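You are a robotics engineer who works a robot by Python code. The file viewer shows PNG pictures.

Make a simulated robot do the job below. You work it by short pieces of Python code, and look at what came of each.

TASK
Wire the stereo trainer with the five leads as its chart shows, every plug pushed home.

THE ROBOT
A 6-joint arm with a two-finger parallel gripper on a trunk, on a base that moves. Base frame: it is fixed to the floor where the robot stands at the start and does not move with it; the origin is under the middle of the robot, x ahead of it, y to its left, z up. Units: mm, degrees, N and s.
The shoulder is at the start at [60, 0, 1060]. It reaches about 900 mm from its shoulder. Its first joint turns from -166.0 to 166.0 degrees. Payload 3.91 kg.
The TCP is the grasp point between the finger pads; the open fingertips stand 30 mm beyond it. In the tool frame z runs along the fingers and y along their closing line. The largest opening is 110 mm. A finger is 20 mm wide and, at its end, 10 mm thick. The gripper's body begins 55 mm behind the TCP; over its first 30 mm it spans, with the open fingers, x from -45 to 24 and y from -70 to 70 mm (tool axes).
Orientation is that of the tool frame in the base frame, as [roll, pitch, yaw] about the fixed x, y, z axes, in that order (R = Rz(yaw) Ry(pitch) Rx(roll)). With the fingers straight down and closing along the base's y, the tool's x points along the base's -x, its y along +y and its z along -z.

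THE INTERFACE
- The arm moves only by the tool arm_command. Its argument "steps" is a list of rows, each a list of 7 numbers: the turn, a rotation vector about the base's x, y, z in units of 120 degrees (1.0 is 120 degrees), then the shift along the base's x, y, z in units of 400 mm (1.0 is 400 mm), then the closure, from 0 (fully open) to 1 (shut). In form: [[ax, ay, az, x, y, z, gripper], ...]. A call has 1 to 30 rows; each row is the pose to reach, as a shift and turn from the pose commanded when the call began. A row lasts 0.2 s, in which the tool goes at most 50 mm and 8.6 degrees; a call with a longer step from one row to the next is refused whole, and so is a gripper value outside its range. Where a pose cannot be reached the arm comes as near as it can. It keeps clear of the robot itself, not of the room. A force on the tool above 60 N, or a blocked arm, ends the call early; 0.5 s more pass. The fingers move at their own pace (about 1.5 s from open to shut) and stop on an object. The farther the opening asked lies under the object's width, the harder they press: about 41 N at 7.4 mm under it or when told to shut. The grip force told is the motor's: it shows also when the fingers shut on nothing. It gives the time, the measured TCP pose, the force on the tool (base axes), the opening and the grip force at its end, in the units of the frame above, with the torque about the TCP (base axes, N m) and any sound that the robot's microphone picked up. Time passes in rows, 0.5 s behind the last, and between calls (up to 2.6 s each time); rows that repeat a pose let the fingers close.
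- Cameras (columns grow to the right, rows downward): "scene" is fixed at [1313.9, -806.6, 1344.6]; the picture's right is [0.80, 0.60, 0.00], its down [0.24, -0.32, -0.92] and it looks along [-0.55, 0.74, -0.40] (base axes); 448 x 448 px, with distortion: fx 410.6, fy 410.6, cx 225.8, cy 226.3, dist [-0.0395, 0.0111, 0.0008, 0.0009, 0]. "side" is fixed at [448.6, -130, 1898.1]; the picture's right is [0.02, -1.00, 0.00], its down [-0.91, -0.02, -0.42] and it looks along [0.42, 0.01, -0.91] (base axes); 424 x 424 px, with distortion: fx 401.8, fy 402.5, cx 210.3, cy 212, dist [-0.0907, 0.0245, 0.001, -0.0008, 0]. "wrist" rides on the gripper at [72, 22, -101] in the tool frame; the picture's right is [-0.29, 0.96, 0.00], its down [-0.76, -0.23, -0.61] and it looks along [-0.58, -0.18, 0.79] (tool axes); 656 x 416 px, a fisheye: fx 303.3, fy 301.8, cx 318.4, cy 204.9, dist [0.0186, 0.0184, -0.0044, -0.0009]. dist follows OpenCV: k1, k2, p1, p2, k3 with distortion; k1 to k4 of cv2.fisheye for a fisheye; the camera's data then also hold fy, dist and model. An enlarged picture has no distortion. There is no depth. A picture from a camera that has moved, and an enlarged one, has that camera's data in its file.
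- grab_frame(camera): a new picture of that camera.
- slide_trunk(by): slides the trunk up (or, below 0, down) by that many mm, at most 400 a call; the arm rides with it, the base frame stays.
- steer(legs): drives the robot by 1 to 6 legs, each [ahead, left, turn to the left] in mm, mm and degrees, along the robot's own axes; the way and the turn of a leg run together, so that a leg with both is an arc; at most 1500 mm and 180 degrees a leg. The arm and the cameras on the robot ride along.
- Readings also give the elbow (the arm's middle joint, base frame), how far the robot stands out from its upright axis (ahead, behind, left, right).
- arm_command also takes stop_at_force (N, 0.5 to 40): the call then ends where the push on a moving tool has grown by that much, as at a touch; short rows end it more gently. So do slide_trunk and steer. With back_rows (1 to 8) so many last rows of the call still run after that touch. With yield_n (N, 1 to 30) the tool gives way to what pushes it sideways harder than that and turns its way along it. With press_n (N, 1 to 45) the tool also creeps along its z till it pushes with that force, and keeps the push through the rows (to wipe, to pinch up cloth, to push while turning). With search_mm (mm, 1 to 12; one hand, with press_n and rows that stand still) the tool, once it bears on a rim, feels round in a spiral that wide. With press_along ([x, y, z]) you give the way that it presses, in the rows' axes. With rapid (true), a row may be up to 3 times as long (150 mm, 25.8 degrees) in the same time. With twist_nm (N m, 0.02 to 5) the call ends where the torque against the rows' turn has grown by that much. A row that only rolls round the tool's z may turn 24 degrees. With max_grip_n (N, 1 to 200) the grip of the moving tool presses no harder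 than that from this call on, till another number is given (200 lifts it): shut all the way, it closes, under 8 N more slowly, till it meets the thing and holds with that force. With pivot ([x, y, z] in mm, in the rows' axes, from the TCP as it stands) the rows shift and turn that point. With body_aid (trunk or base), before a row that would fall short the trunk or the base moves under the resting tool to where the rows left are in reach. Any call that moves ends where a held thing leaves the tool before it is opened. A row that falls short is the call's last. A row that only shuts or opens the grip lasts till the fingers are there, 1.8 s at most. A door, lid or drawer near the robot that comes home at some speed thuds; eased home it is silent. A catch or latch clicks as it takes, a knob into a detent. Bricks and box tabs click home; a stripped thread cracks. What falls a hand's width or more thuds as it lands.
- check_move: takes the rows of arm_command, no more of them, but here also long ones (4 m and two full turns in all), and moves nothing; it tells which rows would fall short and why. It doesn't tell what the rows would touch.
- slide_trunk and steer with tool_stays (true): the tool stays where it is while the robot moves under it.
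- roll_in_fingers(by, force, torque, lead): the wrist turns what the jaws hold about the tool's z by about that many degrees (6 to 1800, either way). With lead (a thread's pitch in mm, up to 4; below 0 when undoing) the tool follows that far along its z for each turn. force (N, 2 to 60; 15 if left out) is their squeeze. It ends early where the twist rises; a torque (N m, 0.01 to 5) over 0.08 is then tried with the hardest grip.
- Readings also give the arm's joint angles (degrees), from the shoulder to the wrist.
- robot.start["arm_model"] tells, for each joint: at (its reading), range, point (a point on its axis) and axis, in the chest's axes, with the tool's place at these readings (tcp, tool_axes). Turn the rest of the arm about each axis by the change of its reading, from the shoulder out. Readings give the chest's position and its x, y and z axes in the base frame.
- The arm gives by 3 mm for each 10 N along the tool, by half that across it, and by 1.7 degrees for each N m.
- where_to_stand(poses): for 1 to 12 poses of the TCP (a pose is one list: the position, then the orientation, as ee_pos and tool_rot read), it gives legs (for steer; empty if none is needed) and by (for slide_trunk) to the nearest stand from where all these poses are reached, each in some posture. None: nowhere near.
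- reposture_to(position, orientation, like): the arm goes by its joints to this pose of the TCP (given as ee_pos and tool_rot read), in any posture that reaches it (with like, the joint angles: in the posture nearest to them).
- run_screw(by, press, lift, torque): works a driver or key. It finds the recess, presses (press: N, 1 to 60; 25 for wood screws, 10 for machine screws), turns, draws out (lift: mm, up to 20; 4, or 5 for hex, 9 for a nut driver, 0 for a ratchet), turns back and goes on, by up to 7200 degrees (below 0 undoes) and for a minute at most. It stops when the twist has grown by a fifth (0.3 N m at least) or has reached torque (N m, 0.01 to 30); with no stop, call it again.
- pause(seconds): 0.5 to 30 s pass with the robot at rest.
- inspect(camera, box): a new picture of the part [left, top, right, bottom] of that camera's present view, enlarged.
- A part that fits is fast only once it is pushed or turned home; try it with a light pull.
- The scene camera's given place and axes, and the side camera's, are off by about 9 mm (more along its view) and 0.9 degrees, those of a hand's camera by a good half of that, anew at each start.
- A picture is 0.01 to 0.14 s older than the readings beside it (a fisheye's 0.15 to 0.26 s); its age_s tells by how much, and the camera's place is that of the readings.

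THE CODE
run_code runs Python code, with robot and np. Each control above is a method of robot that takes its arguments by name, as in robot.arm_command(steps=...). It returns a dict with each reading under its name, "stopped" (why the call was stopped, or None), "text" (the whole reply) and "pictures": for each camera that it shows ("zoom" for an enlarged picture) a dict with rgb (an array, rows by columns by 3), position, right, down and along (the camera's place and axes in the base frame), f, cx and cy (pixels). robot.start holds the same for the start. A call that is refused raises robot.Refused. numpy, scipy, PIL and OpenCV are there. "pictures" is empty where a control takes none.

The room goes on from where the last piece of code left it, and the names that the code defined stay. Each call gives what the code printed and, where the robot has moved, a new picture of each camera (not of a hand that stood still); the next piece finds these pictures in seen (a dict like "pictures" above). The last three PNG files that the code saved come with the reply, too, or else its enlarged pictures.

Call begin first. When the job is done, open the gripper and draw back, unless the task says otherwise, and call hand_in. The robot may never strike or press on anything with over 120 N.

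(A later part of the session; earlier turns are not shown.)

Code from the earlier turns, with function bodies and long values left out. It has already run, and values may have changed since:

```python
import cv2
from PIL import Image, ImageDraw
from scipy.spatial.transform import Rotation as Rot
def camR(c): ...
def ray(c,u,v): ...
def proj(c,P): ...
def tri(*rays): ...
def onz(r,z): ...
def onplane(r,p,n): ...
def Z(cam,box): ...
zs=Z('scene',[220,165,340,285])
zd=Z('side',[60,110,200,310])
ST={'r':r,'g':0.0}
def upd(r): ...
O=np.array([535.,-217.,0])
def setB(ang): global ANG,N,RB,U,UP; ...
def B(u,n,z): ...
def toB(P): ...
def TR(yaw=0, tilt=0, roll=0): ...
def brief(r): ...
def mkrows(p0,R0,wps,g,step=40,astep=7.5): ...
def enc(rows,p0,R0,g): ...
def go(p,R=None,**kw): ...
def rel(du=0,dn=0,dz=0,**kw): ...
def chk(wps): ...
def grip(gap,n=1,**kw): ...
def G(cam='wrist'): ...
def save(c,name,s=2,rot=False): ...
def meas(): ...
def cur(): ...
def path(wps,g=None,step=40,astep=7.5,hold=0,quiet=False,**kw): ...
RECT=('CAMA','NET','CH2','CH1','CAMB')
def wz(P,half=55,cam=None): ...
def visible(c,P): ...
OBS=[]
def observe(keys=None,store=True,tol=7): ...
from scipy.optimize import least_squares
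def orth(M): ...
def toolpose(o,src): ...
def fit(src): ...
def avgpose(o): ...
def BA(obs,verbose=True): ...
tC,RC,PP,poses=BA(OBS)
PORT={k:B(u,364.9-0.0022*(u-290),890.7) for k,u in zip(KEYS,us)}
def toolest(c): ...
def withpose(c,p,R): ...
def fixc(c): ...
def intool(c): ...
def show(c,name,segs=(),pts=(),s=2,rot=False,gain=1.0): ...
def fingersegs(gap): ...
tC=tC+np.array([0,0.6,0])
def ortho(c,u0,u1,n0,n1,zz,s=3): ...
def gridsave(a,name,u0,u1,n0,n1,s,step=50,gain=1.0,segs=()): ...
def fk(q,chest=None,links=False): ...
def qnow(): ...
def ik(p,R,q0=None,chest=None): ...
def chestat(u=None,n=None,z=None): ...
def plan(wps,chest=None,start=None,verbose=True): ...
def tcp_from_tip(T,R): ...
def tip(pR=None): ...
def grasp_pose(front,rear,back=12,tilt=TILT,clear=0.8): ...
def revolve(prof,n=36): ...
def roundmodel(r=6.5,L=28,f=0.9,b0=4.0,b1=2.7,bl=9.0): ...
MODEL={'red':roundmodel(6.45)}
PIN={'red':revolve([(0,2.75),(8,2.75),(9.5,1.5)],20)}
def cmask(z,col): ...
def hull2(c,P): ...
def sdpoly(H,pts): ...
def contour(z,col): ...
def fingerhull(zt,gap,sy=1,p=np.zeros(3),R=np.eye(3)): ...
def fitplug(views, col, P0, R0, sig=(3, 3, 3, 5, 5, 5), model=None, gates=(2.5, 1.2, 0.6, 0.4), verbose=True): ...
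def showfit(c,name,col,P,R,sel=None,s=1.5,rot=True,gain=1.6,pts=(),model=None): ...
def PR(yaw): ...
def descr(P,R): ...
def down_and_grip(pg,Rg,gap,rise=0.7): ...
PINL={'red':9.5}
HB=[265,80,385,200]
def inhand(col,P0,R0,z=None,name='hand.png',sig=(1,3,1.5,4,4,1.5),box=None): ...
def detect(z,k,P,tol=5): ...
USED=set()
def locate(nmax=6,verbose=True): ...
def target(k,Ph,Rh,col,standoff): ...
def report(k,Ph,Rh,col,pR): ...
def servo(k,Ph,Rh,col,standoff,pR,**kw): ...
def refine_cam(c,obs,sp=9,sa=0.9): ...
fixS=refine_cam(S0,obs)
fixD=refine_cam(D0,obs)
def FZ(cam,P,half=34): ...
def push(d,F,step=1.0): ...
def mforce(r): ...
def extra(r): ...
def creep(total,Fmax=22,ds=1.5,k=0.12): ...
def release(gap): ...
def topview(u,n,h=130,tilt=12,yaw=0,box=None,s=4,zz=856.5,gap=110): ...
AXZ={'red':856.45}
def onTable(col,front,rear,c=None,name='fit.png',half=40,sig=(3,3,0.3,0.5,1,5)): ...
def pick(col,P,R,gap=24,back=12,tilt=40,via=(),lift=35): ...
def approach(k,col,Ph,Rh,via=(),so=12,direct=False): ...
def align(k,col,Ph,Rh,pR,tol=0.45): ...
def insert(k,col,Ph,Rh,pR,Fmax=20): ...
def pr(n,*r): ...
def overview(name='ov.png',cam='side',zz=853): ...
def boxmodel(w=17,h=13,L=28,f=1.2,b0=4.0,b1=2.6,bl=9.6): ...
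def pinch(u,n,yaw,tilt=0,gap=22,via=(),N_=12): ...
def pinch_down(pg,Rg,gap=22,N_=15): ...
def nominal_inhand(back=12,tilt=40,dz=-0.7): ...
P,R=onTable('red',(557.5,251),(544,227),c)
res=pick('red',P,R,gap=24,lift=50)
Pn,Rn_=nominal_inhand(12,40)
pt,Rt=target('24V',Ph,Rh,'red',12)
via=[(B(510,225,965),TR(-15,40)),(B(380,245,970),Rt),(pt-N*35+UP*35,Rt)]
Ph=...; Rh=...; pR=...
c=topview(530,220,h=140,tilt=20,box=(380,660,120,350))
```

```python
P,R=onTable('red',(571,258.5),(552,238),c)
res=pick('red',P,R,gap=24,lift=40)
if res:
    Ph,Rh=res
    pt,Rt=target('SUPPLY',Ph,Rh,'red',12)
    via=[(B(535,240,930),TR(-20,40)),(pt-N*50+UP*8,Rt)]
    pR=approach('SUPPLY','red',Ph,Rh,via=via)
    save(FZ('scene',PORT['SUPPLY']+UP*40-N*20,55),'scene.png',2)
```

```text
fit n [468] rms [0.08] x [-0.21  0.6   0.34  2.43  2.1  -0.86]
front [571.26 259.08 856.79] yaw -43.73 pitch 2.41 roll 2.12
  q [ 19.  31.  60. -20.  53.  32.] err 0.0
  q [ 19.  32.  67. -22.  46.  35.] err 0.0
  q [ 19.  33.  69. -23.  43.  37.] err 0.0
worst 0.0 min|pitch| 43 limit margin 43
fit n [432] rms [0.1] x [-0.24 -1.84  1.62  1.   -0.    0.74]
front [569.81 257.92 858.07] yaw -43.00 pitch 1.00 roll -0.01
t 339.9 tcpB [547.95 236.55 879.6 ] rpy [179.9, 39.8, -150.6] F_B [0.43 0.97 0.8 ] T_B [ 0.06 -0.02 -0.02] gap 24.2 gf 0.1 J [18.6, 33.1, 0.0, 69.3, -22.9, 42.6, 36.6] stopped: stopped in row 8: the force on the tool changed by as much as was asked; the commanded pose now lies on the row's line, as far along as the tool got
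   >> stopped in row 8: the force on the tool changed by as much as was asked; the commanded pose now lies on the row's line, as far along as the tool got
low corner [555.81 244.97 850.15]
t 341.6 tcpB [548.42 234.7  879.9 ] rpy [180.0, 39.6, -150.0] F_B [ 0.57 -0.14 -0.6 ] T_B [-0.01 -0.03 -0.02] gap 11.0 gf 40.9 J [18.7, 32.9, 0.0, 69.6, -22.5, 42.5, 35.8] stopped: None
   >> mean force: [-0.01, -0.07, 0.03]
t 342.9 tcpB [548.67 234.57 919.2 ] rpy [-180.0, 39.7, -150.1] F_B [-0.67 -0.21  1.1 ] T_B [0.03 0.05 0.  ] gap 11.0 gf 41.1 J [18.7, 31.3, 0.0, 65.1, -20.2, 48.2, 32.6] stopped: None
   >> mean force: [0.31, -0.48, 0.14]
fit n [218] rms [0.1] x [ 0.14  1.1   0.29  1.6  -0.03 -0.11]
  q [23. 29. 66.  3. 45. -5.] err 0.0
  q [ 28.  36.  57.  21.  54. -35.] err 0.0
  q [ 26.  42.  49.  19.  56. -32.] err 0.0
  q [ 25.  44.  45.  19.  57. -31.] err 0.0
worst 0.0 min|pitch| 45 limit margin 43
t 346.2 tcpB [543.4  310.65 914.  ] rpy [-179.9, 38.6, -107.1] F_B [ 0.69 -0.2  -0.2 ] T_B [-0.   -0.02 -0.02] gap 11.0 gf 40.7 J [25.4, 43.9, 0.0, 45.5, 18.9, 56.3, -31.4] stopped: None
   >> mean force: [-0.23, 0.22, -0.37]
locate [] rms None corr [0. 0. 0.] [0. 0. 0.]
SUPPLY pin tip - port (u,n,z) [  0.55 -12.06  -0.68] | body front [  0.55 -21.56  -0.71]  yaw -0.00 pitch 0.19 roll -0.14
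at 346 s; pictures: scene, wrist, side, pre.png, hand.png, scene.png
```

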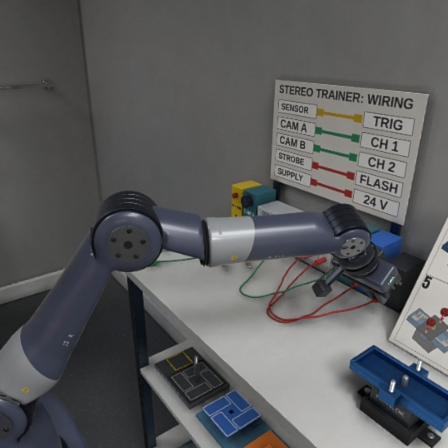

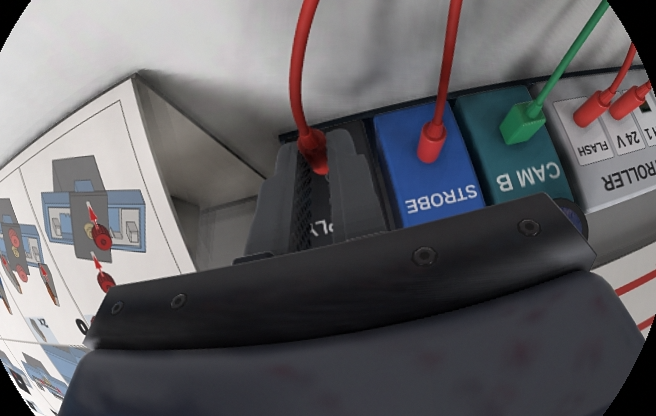

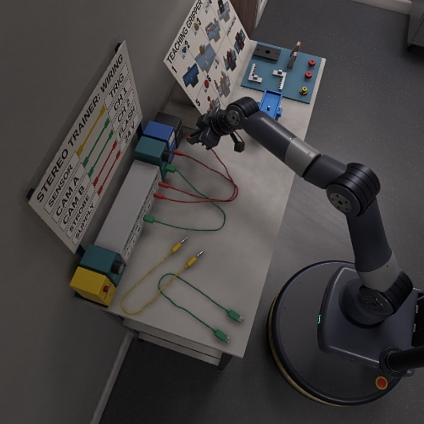

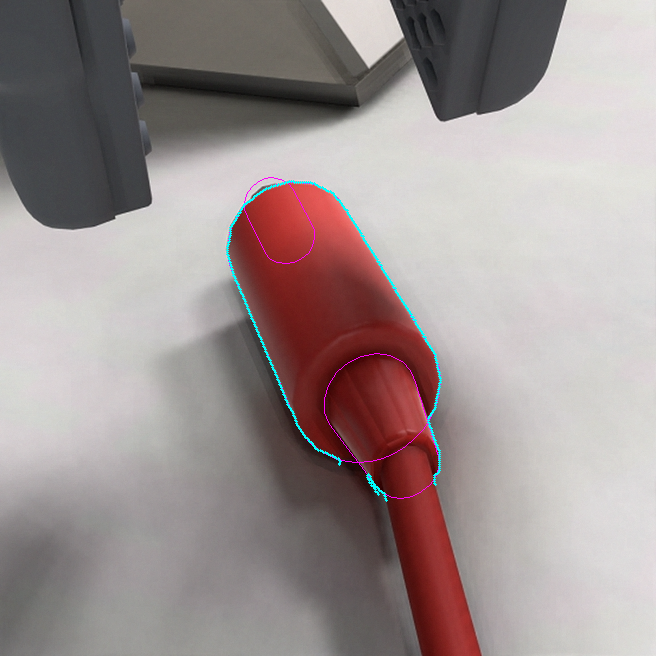

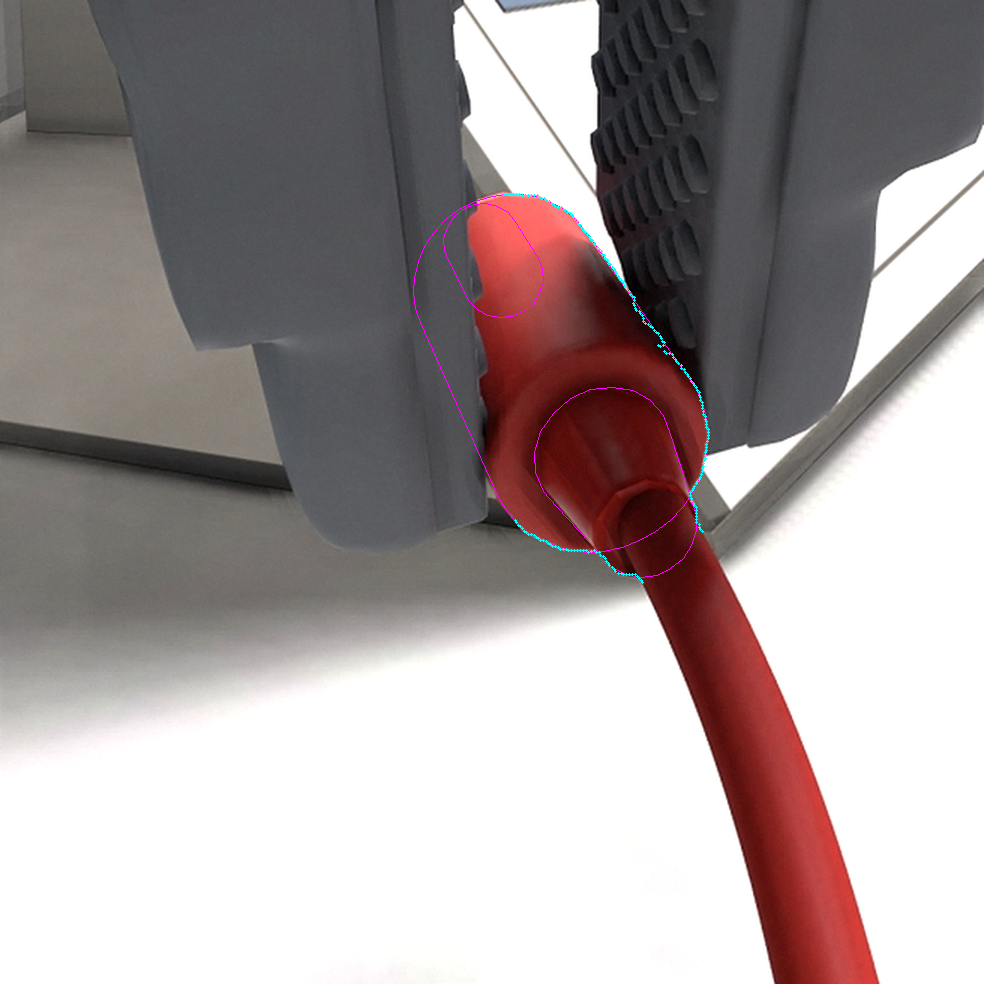

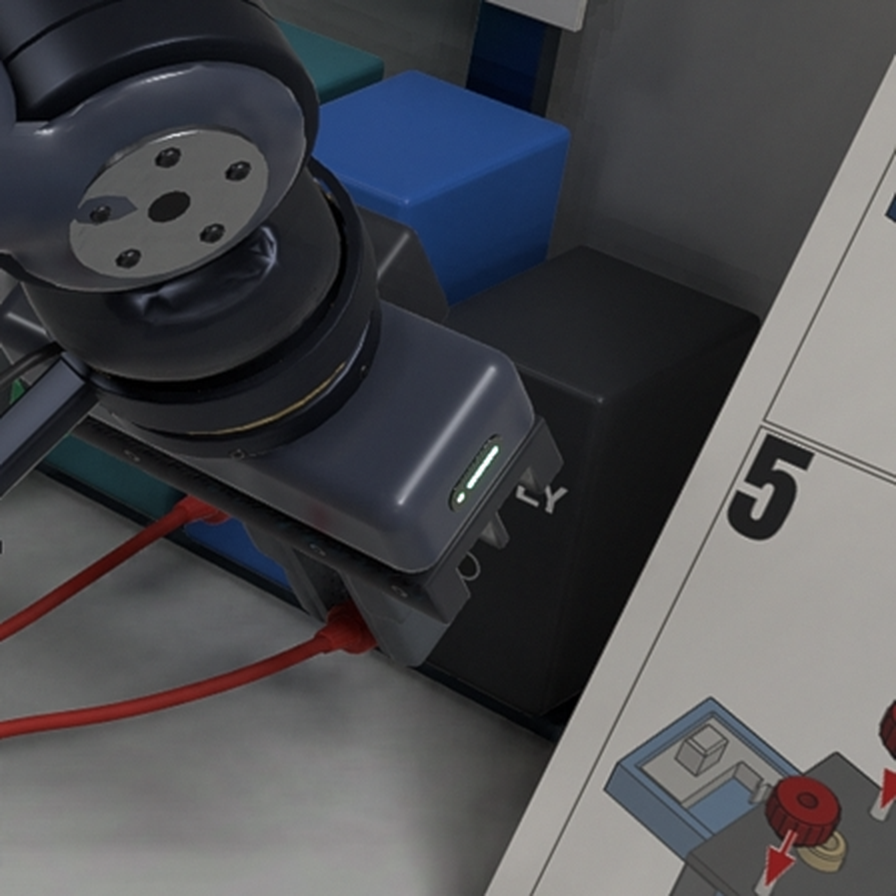

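```python
def FP(u,z): return B(u,364.9-0.0022*(u-290),z)
def faceortho(c,u0,u1,z0,z1,s=5):
    uu,zz=np.meshgrid(np.arange(u0,u1-1e-6,1/s),np.arange(z1,z0+1e-6,-1/s))
    P=O+uu.reshape(-1,1)*U+(364.9-0.0022*(uu.reshape(-1,1)-290))*N+zz.reshape(-1,1)*UP
    q=proj(c,P).astype(np.float32).reshape(*uu.shape,2)
    return cv2.remap(c['rgb'],q[...,0],q[...,1],cv2.INTER_CUBIC)
REF=[withpose(o['cam'],*pp) for o,pp in zip(OBS,poses)]
rows=[faceortho(REF[i],0,580,870,945,2.5) for i in (1,2,7,9,12)]+[faceortho(fixc(G()),0,580,870,945,2.5)]
im=Image.fromarray(np.vstack(rows));d=ImageDraw.Draw(im)
h=rows[0].shape[0]
for j in range(len(rows)):
    for k,Pk in PORT.items():
        b=toB(Pk);x,y=b[0]*2.5,j*h+(945-b[2])*2.5;d.line([(x-5,y),(x+5,y)],fill=(255,0,255));d.line([(x,y-5),(x,y+5)],fill=(255,0,255))
im.save('faces.png')
```

```text
at 346 s; pictures: faces.png
```

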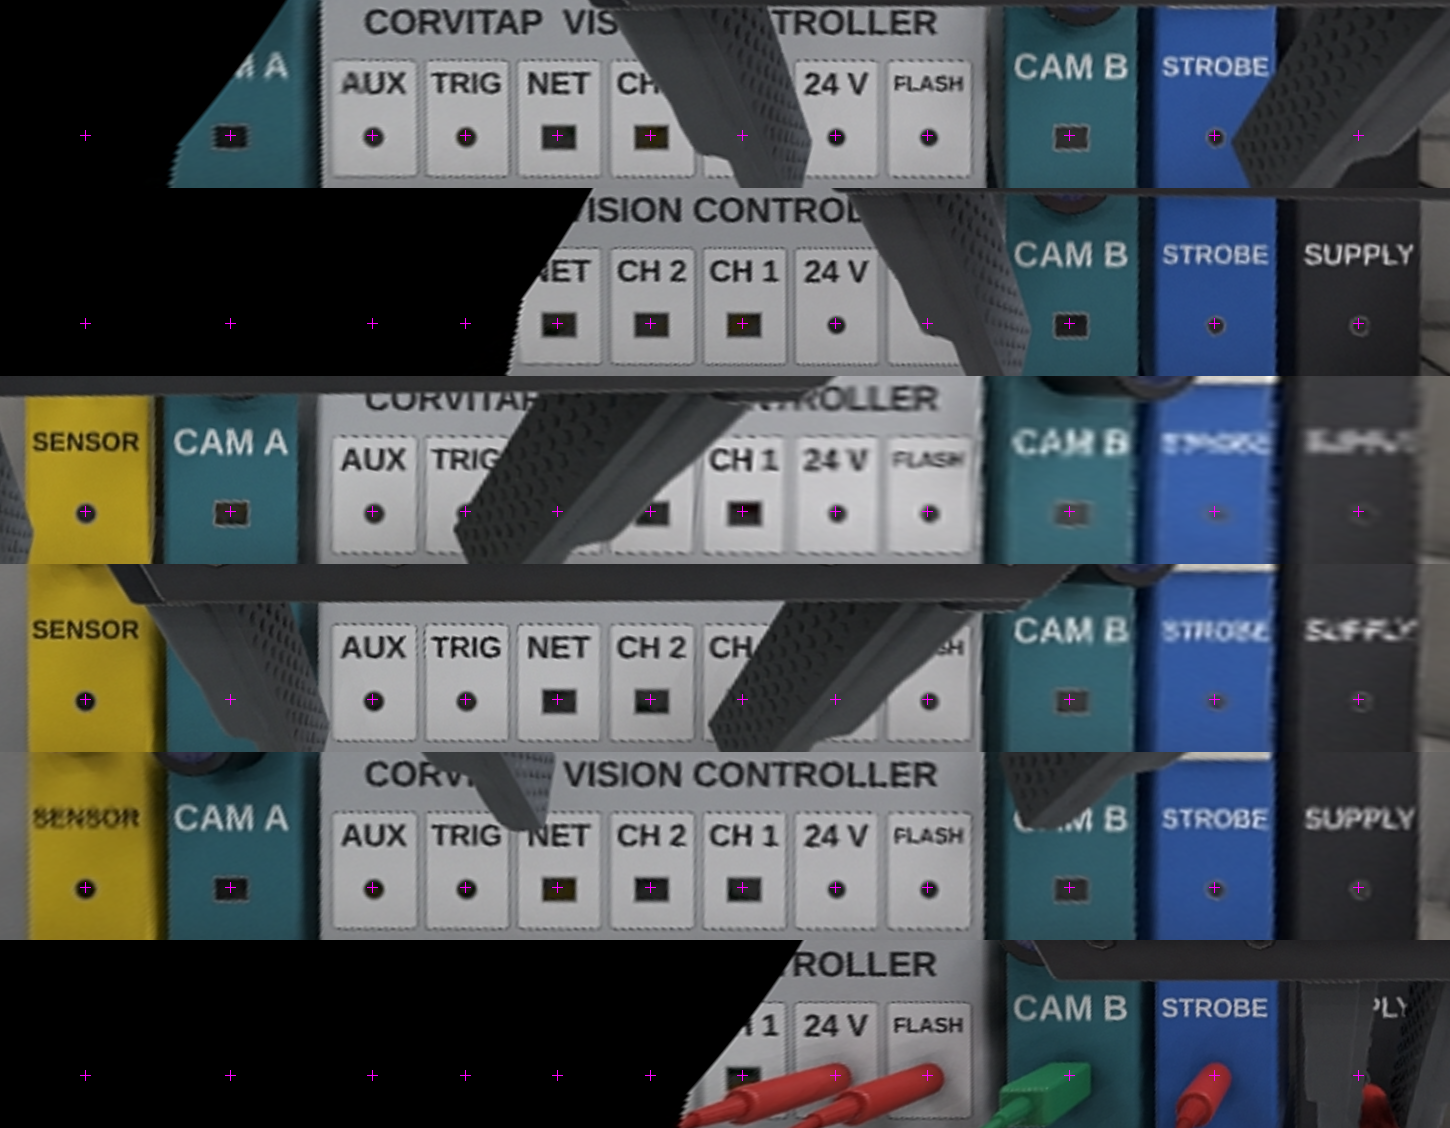

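```python
SS=8
def gray(a): return cv2.GaussianBlur(a.astype(np.float32).mean(2),(0,0),2.5)
def peak(img,tpl):
    m=cv2.matchTemplate(img,tpl,cv2.TM_CCOEFF_NORMED);_,v,_,(x,y)=cv2.minMaxLoc(m)
    if not(0<x<m.shape[1]-1 and 0<y<m.shape[0]-1): return None,v
    dx=0.5*(m[y,x-1]-m[y,x+1])/(m[y,x-1]-2*m[y,x]+m[y,x+1]);dy=0.5*(m[y-1,x]-m[y+1,x])/(m[y-1,x]-2*m[y,x]+m[y+1,x])
    return np.array([x+dx-(m.shape[1]-1)/2,-(y+dy-(m.shape[0]-1)/2)])/SS,v
TXT={}
for k,i,hw,zc in[('SENSOR',7,22,918.5),('CAMA',7,24,918.5),('AUX',9,14,911.5),('TRIG',9,15,911.5),('NET',9,14,911.5),('CH2',9,15,911.5),('CH1',2,15,911.5),('24V',1,14,911.5),('FLASH',1,15,911.5),('CAMB',1,24,918.5),('STROBE',2,22,918.5),('SUPPLY',2,23,918.5)]:
    u,_,z0_=toB(PORT[k]);a=9 if k in RECT else 6;b=7 if k in RECT else 6
    big=gray(faceortho(REF[i],u-a-2,u+a+2+1/SS,z0_-b-2-1/SS,z0_+b+2,SS));t=big[2*SS:-2*SS,2*SS:-2*SS][::-1,::-1].copy()
    dlt,v=peak(big,t);dlt=dlt/2
    TXT[k]=(u,zc,hw,gray(faceortho(REF[i],u+dlt[0]-hw,u+dlt[0]+hw,zc+dlt[1]-6.5,zc+dlt[1]+6.5,SS)))
    print(k,dlt,round(v,2),end='; ')
def locate(nmax=6,verbose=True,text=True,ports=True):
    c=fixc(G());p0,R0=c['tool'];T=toB(tip((p0,R0)))[0];obs=[]
    for k in sorted(PORT,key=lambda k:abs(toB(PORT[k])[0]-T)):
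        if len(obs)>=nmax or not visible(c,PORT[k]): continue
        far=abs(toB(PORT[k])[0]-T)
        if far<15 or far>200: continue
        if ports and k not in USED:
            z=withpose(wz(PORT[k],cam=c),p0,R0);d=detect(z,k,PORT[k])
            if d is not None:
                v=np.array([(d[0][0]-z['cx'])/z['f'],(d[0][1]-z['cy'])/z['f'],1]);obs.append((k,v/np.linalg.norm(v),PORT[k],0.06));continue
        u,zc,hw,tpl=TXT[k]
        if text and visible(c,FP(u,zc)):
            z=withpose(wz(FP(u,zc),cam=c),p0,R0)
            dl,v=peak(gray(faceortho(z,u-hw-4,u+hw+4,zc-10.5,zc+10.5,SS)),tpl)
            if dl is not None and v>0.88:
                X=(FP(u+dl[0],zc+dl[1])-z['position'])@camR(z);obs.append((k+'.t',X/np.linalg.norm(X),FP(u,zc),0.15))
    def pose(x): return p0+x[:3],Rot.from_rotvec(np.radians(x[3:])).as_matrix()@R0
    def f(x):
        p,R=pose(x);cp=p+R@tC;cR=R@RC
        return np.r_[np.ravel([np.cross(v,(Q-cp)@cR)/s_ for k,v,Q,s_ in obs]),x[:3]/0.7,x[3:]/0.2]
    s=least_squares(f,np.zeros(6),loss='soft_l1',f_scale=3)
    if verbose or len(obs)<2: print('locate',[o[0] for o in obs],'rms(sigma)',round(float(np.sqrt(np.mean(s.fun[:-6]**2))),2) if obs else None,'corr',s.x[:3]@RB,s.x[3:]@RB)
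    return pose(s.x)
print()
pR=locate(4);report('SUPPLY',Ph,Rh,'red',pR)
pR=align('SUPPLY','red',Ph,Rh,pR,tol=0.5)
if pR: showfit(withpose(Z('wrist',HB),*pR),'hand.png','red',pR[0]+pR[1]@Ph,pR[1]@Rh,gain=2.5,pts=[PORT['SUPPLY']])
```

```text
SENSOR [ 0.24 -0.57] 1.0; CAMA [ 0.4  -0.64] 0.96; AUX [ 0.22 -0.53] 1.0; TRIG [ 0.28 -0.57] 1.0; NET [ 0.37 -0.54] 0.99; CH2 [ 0.42 -0.63] 0.98; CH1 [ 0.29 -0.38] 1.0; 24V [ 0.25 -0.56] 1.0; FLASH [ 0.33 -0.59] 1.0; CAMB [ 0.4  -0.63] 0.99; STROBE [ 0.4 -0.7] 0.97; SUPPLY [ 0.32 -0.68] 0.84; 
locate ['STROBE.t', 'CAMB.t', 'FLASH.t'] rms(sigma) 0.07 corr [ 0.01 -0.03  0.63] [0.05 0.09 0.03]
SUPPLY pin tip - port (u,n,z) [  0.51 -12.07  -0.02] | body front [  0.51 -21.57  -0.06]  yaw 0.03 pitch 0.24 roll -0.05
SUPPLY pin tip - port (u,n,z) [-1.1  -4.23  0.2 ] | body front [ -1.11 -13.73   0.16]  yaw -0.03 pitch 0.21 roll -0.10
SUPPLY pin tip - port (u,n,z) [ 0.15 -2.89  0.19] | body front [  0.16 -12.39   0.22]  yaw 0.07 pitch -0.22 roll 0.32
at 349 s; pictures: scene, wrist, side, hand.png
```

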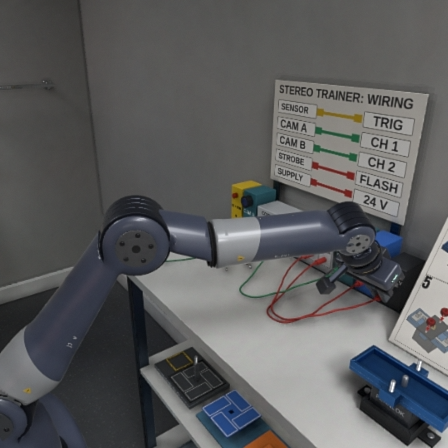

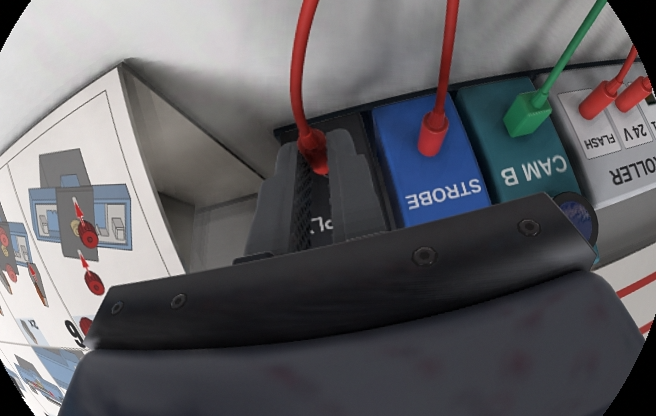

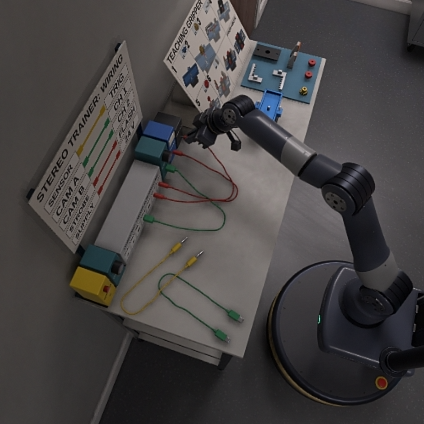

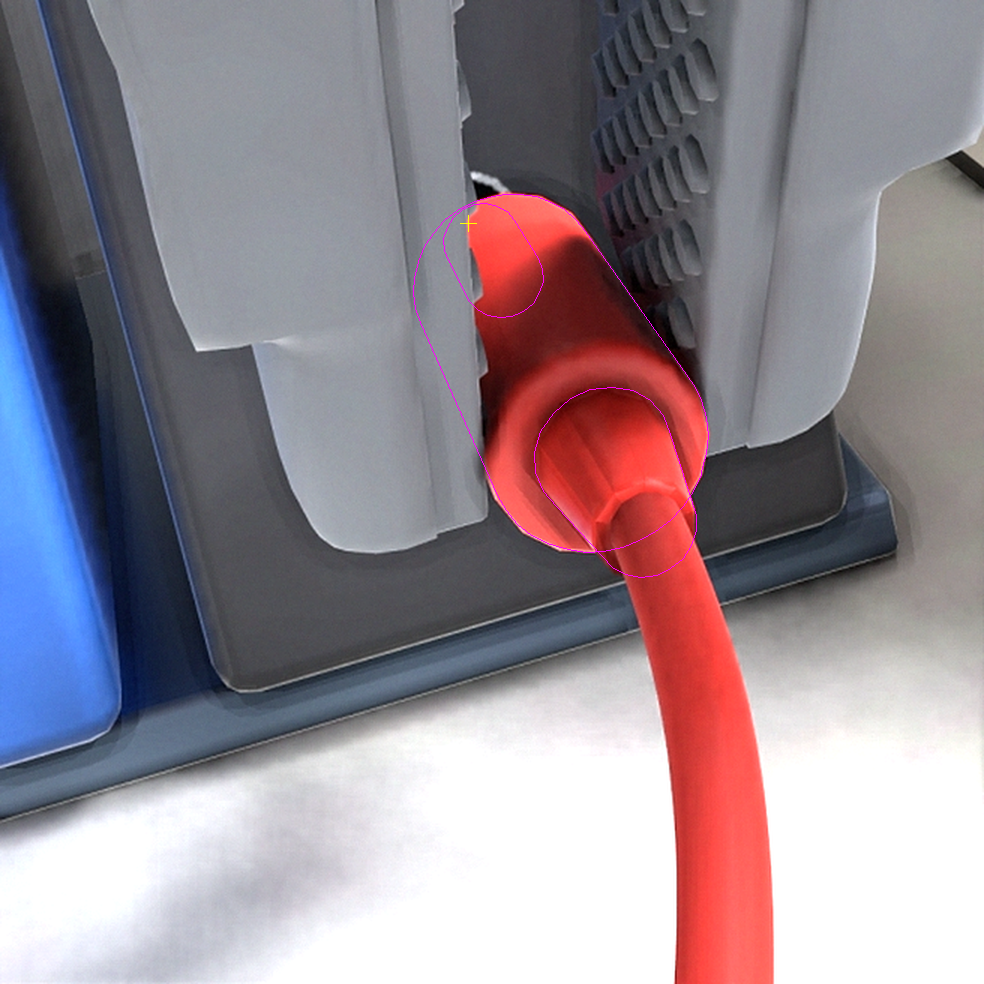

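```python
ok=insert('SUPPLY','red',Ph,Rh,pR,Fmax=22);print('snap',ok)
save(FZ('scene',PORT['SUPPLY']+UP*40-N*20,55),'scene.png',2)
save(FZ('side',PORT['SUPPLY']-N*10+U*20+UP*20,40),'side.png',2)
```

```text
SUPPLY pin tip - port (u,n,z) [ 0.15 -2.89  0.19] | body front [  0.16 -12.39   0.22]  yaw 0.07 pitch -0.22 roll 0.32
F [-1.49 -2.39 -0.06] []
  +3.0 tip [543.68 345.46 890.66] F [-0.03 -5.09 -0.69] gap 11.0 []
  +4.5 tip [543.53 347.26 890.73] F [ 0.08 -5.73 -1.01] gap 11.0 []
  +6.0 tip [543.54 347.76 890.9 ] F [-0.44 -8.77 -0.88] gap 11.0 []
  +7.5 tip [543.31 348.69 891.03] F [ -1.24 -10.5    0.25] gap 11.0 []
  +9.0 tip [543.34 349.15 891.1 ] F [ -0.22 -12.18   0.24] gap 11.0 []
  +10.5 tip [544.36 351.79 891.2 ] F [-0.84 -8.71  0.75] gap 11.0 ['heard: snap']
  +12.0 tip [543.41 353.39 891.6 ] F [ -1.84 -12.26  -0.9 ] gap 11.0 []
  +13.5 tip [543.32 353.36 891.71] F [ -1.73 -15.11  -1.14] gap 11.0 []
  +15.0 tip [543.43 353.37 891.74] F [ -1.64 -18.55  -1.4 ] gap 11.0 []
SUPPLY pin tip - port (u,n,z) [-0.21 10.89  0.1 ] | body front [-0.19  1.4   0.33]  yaw 0.14 pitch -1.36 roll 0.35
snap True
at 361 s; pictures: scene, wrist, side, scene.png, side.png
```

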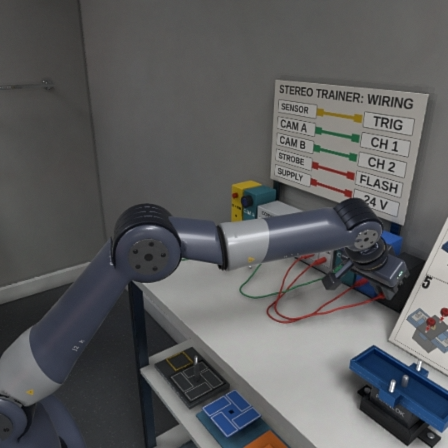

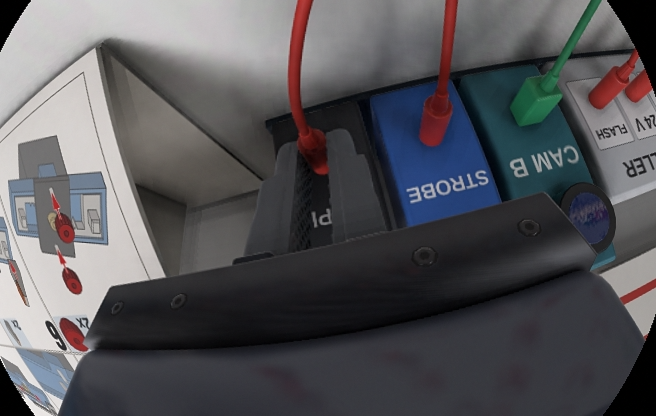

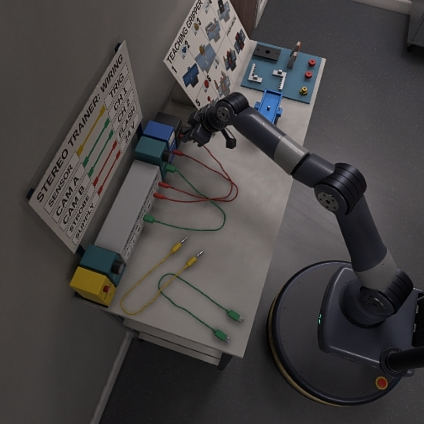

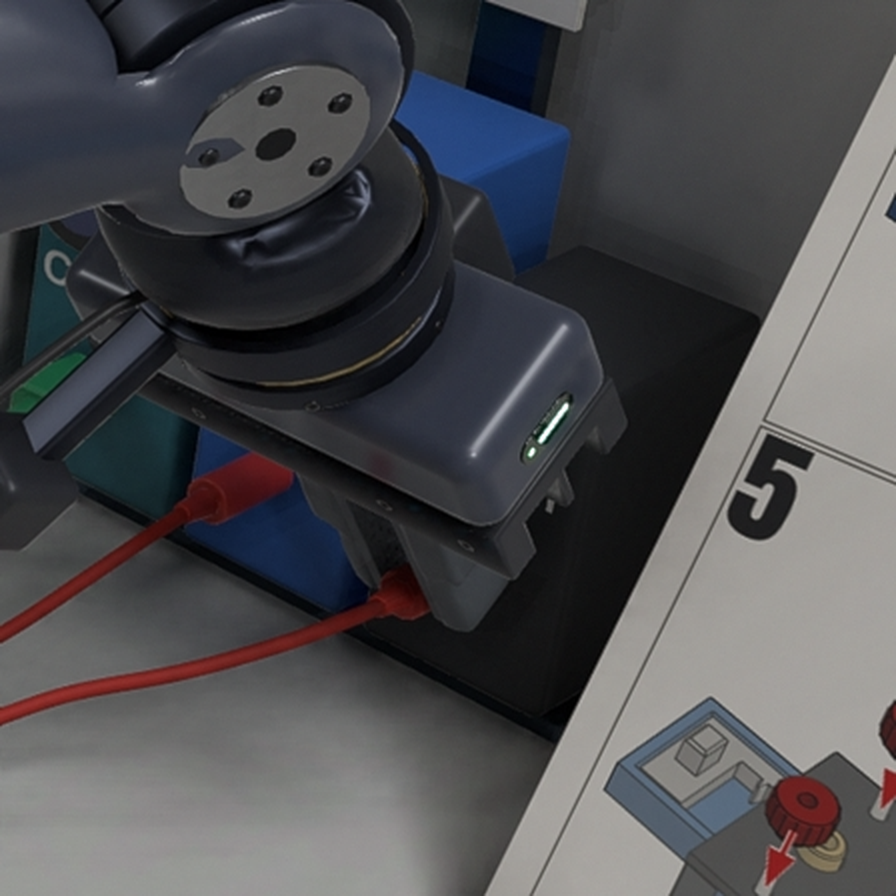

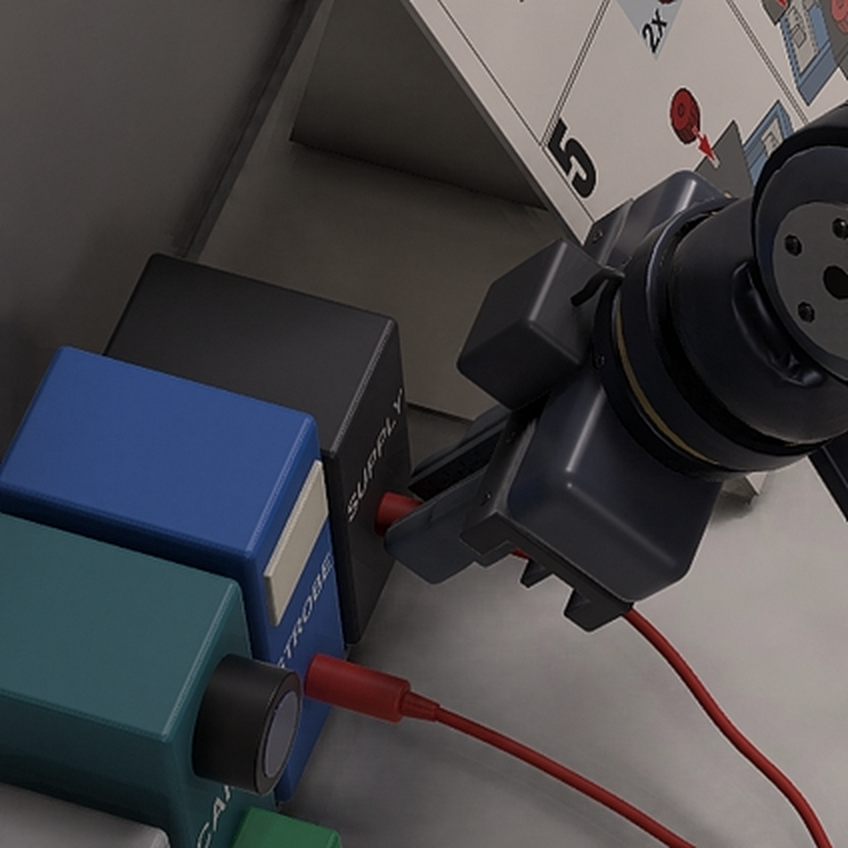

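```python
release(21);USED.add('SUPPLY')
go(B(450,180,1020),TR(0,25),hold=1,quiet=True)
r=upd(robot.slide_trunk(by=220,tool_stays=True)); brief(r); ST['cmd']=meas()
wp=[(B(500,80,1080),TR(0,5))]
if plan(wp): path(wp,hold=2)
overview()
```

```text
unload [ 1.25 -4.17 -0.19]
  unload [-0.22 -2.42  0.31]
  unload [ 0.96 -0.7  -0.47]
t 365.7 tcpB [542.46 333.19 914.2 ] rpy [179.9, 38.3, -107.4] F_B [-0.04 -0.22  0.3 ] T_B [ 0.02 -0.02  0.02] gap 21.0 gf 0.1 J [24.2, 48.0, 0.0, 38.3, 17.4, 59.3, -28.6] stopped: None
   >> mean force: [0.77, 0.31, -0.14]
t 368.3 tcpB [541.36 303.41 961.  ] rpy [179.9, 38.3, -107.5] F_B [ 0.57 -0.14 -0.8 ] T_B [-0.01 -0.   -0.02] gap 21.0 gf 0.1 J [25.4, 42.4, 0.0, 39.9, 17.4, 63.4, -28.5] stopped: None
t 374.3 tcpB [ 449.63  179.95 1020.1 ] rpy [179.8, 25.2, -107.3] F_B [-0.5   0.26  0.4 ] T_B [ 0.   -0.01  0.02] gap 21.0 gf 0.1 J [19.7, 29.5, 0.0, 84.4, 12.5, 43.1, -27.4] stopped: None
  q [ 27.  24.  78.   2.  74. -28.] err 0.0
worst 0.0 min|pitch| 59 limit margin 41
t 375.5 tcpB [ 501.89   80.07 1080.2 ] rpy [180.0, 4.9, -107.2] F_B [0.04 0.54 0.4 ] T_B [0.   0.   0.01] gap 21.0 gf 0.1 J [27.2, 23.4, 0.0, 78.4, 2.4, 73.9, -28.0] stopped: None
   >> mean force: [-0.08, -0.99, 0.53]
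at 376 s; pictures: scene, wrist, side, ov.png
```

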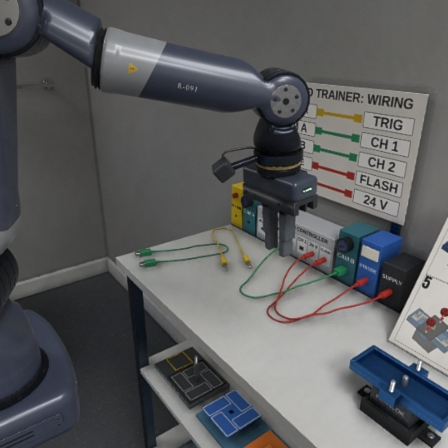

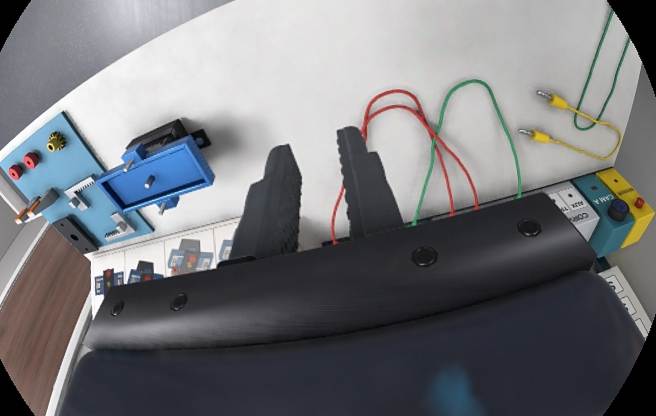

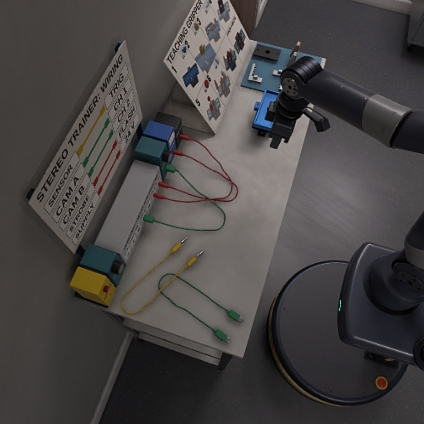

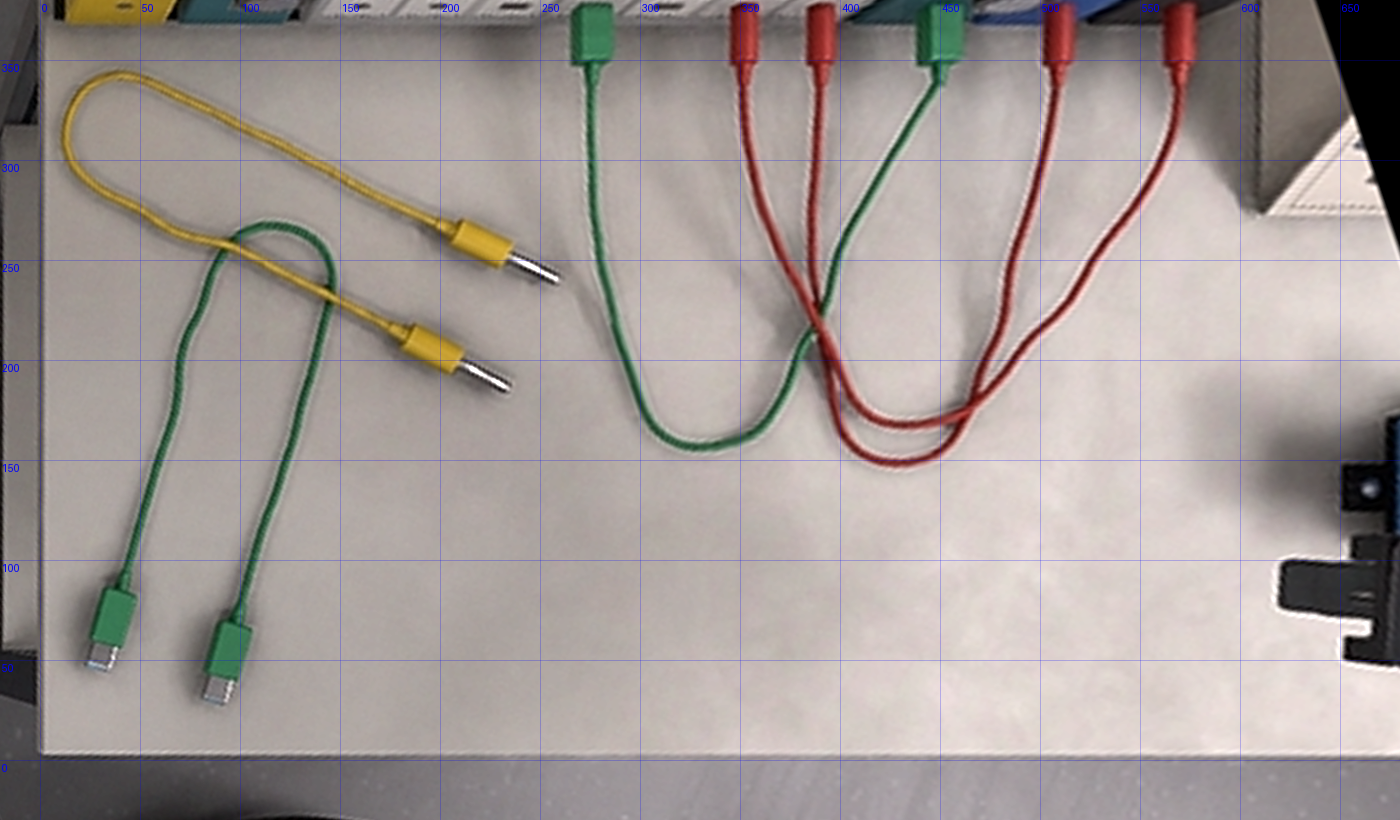

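```python
pr('button',ray(fixS(zs),52,115),ray(fixD(zd),165,377))
print('button by wrist',toB(onplane(ray(REF[12],619,118),B(0,355,0),N)))
wp=[(B(300,180,1040),TR(0,0)),(B(215,245,975),TR(0,0))]
if plan(wp):
    path(wp,g=0,hold=3);c=fixc(G());ZY=withpose(wz(B(218,222,857),85,c),*c['tool'])
    gridsave(ortho(ZY,160,275,170,280,857.2,10),'o.png',160,275,170,280,10,10,gain=1.5)
```

```text
button [ 36.71 356.73 955.51] [2.11, 2.11]
button by wrist [ 37.17 355.   954.84]
  q [-0. 36. 67.  0. 77. -0.] err 0.0
  q [-9. 51. 54. -0. 76.  8.] err 0.0
worst 0.0 min|pitch| 73 limit margin 38
t 379.0 tcpB [216.16 244.54 974.5 ] rpy [-179.8, -0.1, -107.3] F_B [-0.06  0.19  0.8 ] T_B [ 0.02 -0.   -0.04] gap 109.8 gf 0.0 J [-8.4, 50.4, 0.0, 53.9, -0.2, 75.8, 8.3] stopped: None
   >> mean force: [-0.28, 0.1, -0.33]
at 379 s; pictures: scene, wrist, side, o.png
```

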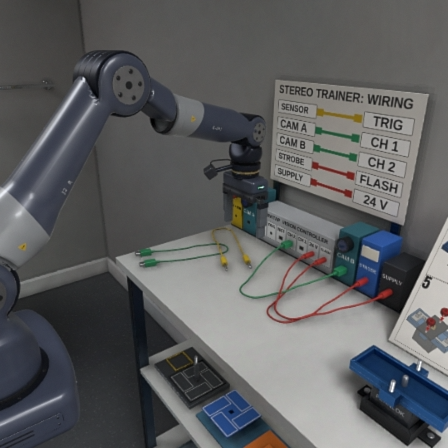

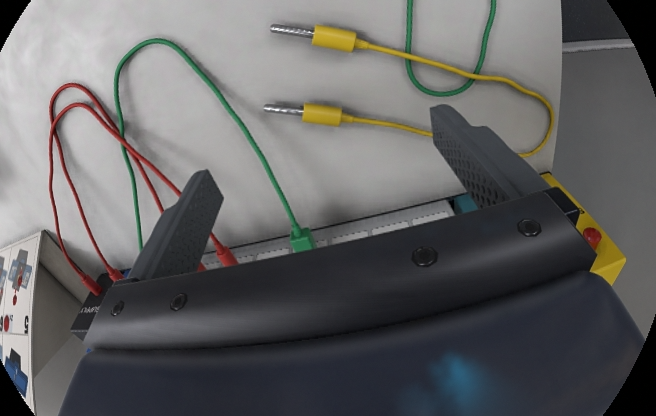

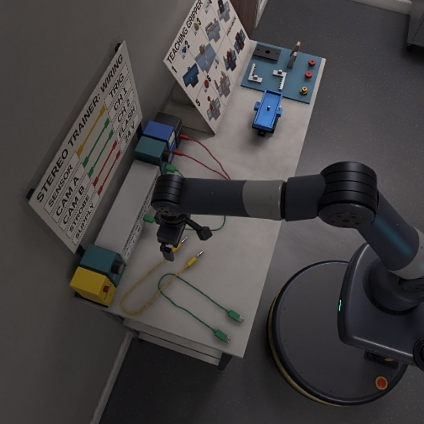

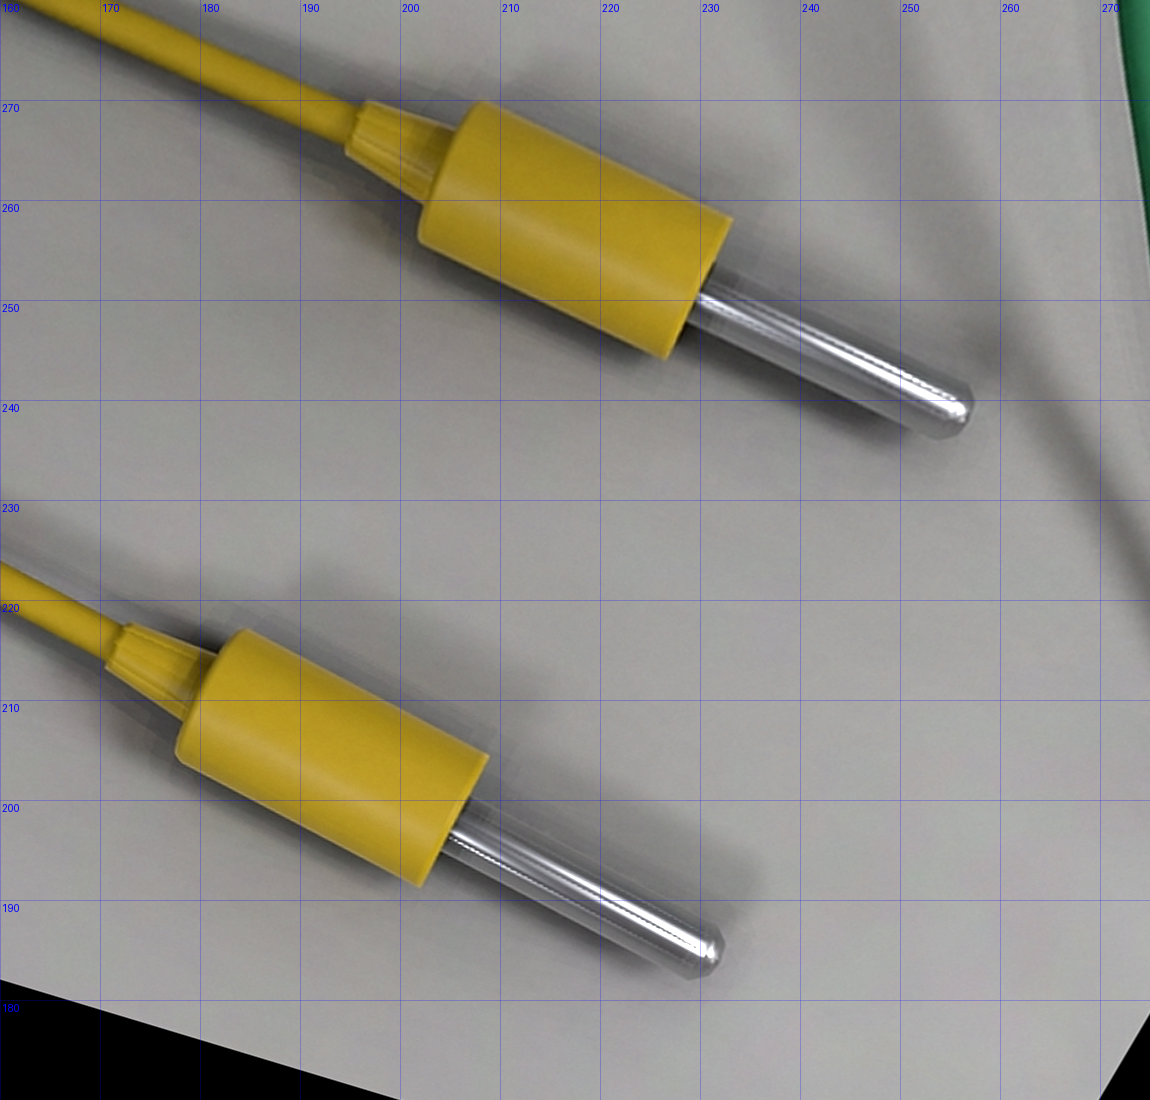

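```python
def yellowmodel(r=7.42,L=28,f=1.0,ff=0.3):
    k=f*0.293
    return [revolve([(0,r-ff),(-ff,r),(-L+f,r),(-L+k,r-k),(-L,r-f)]),revolve([(-L,3.85),(-L-9.9,2.65)],20)]
MODEL['yellow']=yellowmodel();PINL['yellow']=30;AXZ['yellow']=857.5
PIN['yellow']=revolve([(0,3.17),(28,3.17),(30,1.7)],20)
cy=contour(ZY,'yellow')
for f_,y_ in[((229.8,251),-115.5),((205.3,198),-117.5)]:
    P,R,sel=fitplug([(ZY,cy)],'yellow',B(*f_,857.5),PR(y_));print(descr(P,R))
showfit(ZY,'fit.png','yellow',P,R,sel[0],s=1.5)
res=pinch(14.5,314,-12,tilt=12,gap=20,via=[(B(100,250,1000),TR(-12,12))])
if res:
    pg,Rg=res
    c=fixc(G());z=withpose(wz(B(18,314,852),70,c),*c['tool']);gridsave(ortho(z,-15,65,275,350,852,10),'o.png',-15,65,275,350,10,10,gain=1.5)
    save(FZ('side',B(25,330,930),45),'side.png',2)
```

```text
fit n [216] rms [0.09] x [-0.89 -0.18 -2.8   1.15  3.05 -0.43]
front [230.02 251.88 854.7 ] yaw -115.96 pitch 1.14 roll 3.06
fit n [270] rms [0.08] x [-0.06  0.03 -2.44  0.46 -1.82 -0.36]
front [205.36 198.04 855.06] yaw -117.85 pitch 0.46 roll -1.82
  q [-21.  48.  53.  -7.  68.  35.] err 0.0
  q [-27.  68.  21.  -7.  81.  39.] err 0.0
  q [-27.  71.  27.  -8.  72.  40.] err 0.0
  q [-27.  73.  28.  -8.  70.  40.] err 0.0
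worst 0.0 min|pitch| 68 limit margin 19
t 381.2 tcpB [ 14.06 305.61 900.5 ] rpy [-179.8, 11.9, -119.1] F_B [ 0.42  0.34 -0.6 ] T_B [0.   0.02 0.01] gap 19.9 gf 0.1 J [-26.5, 70.9, 0.0, 28.0, -7.9, 71.8, 40.0] stopped: None
   >> mean force: [0.4, 0.28, -0.52]
at 381 s; pictures: scene, wrist, side, fit.png, o.png, side.png
```

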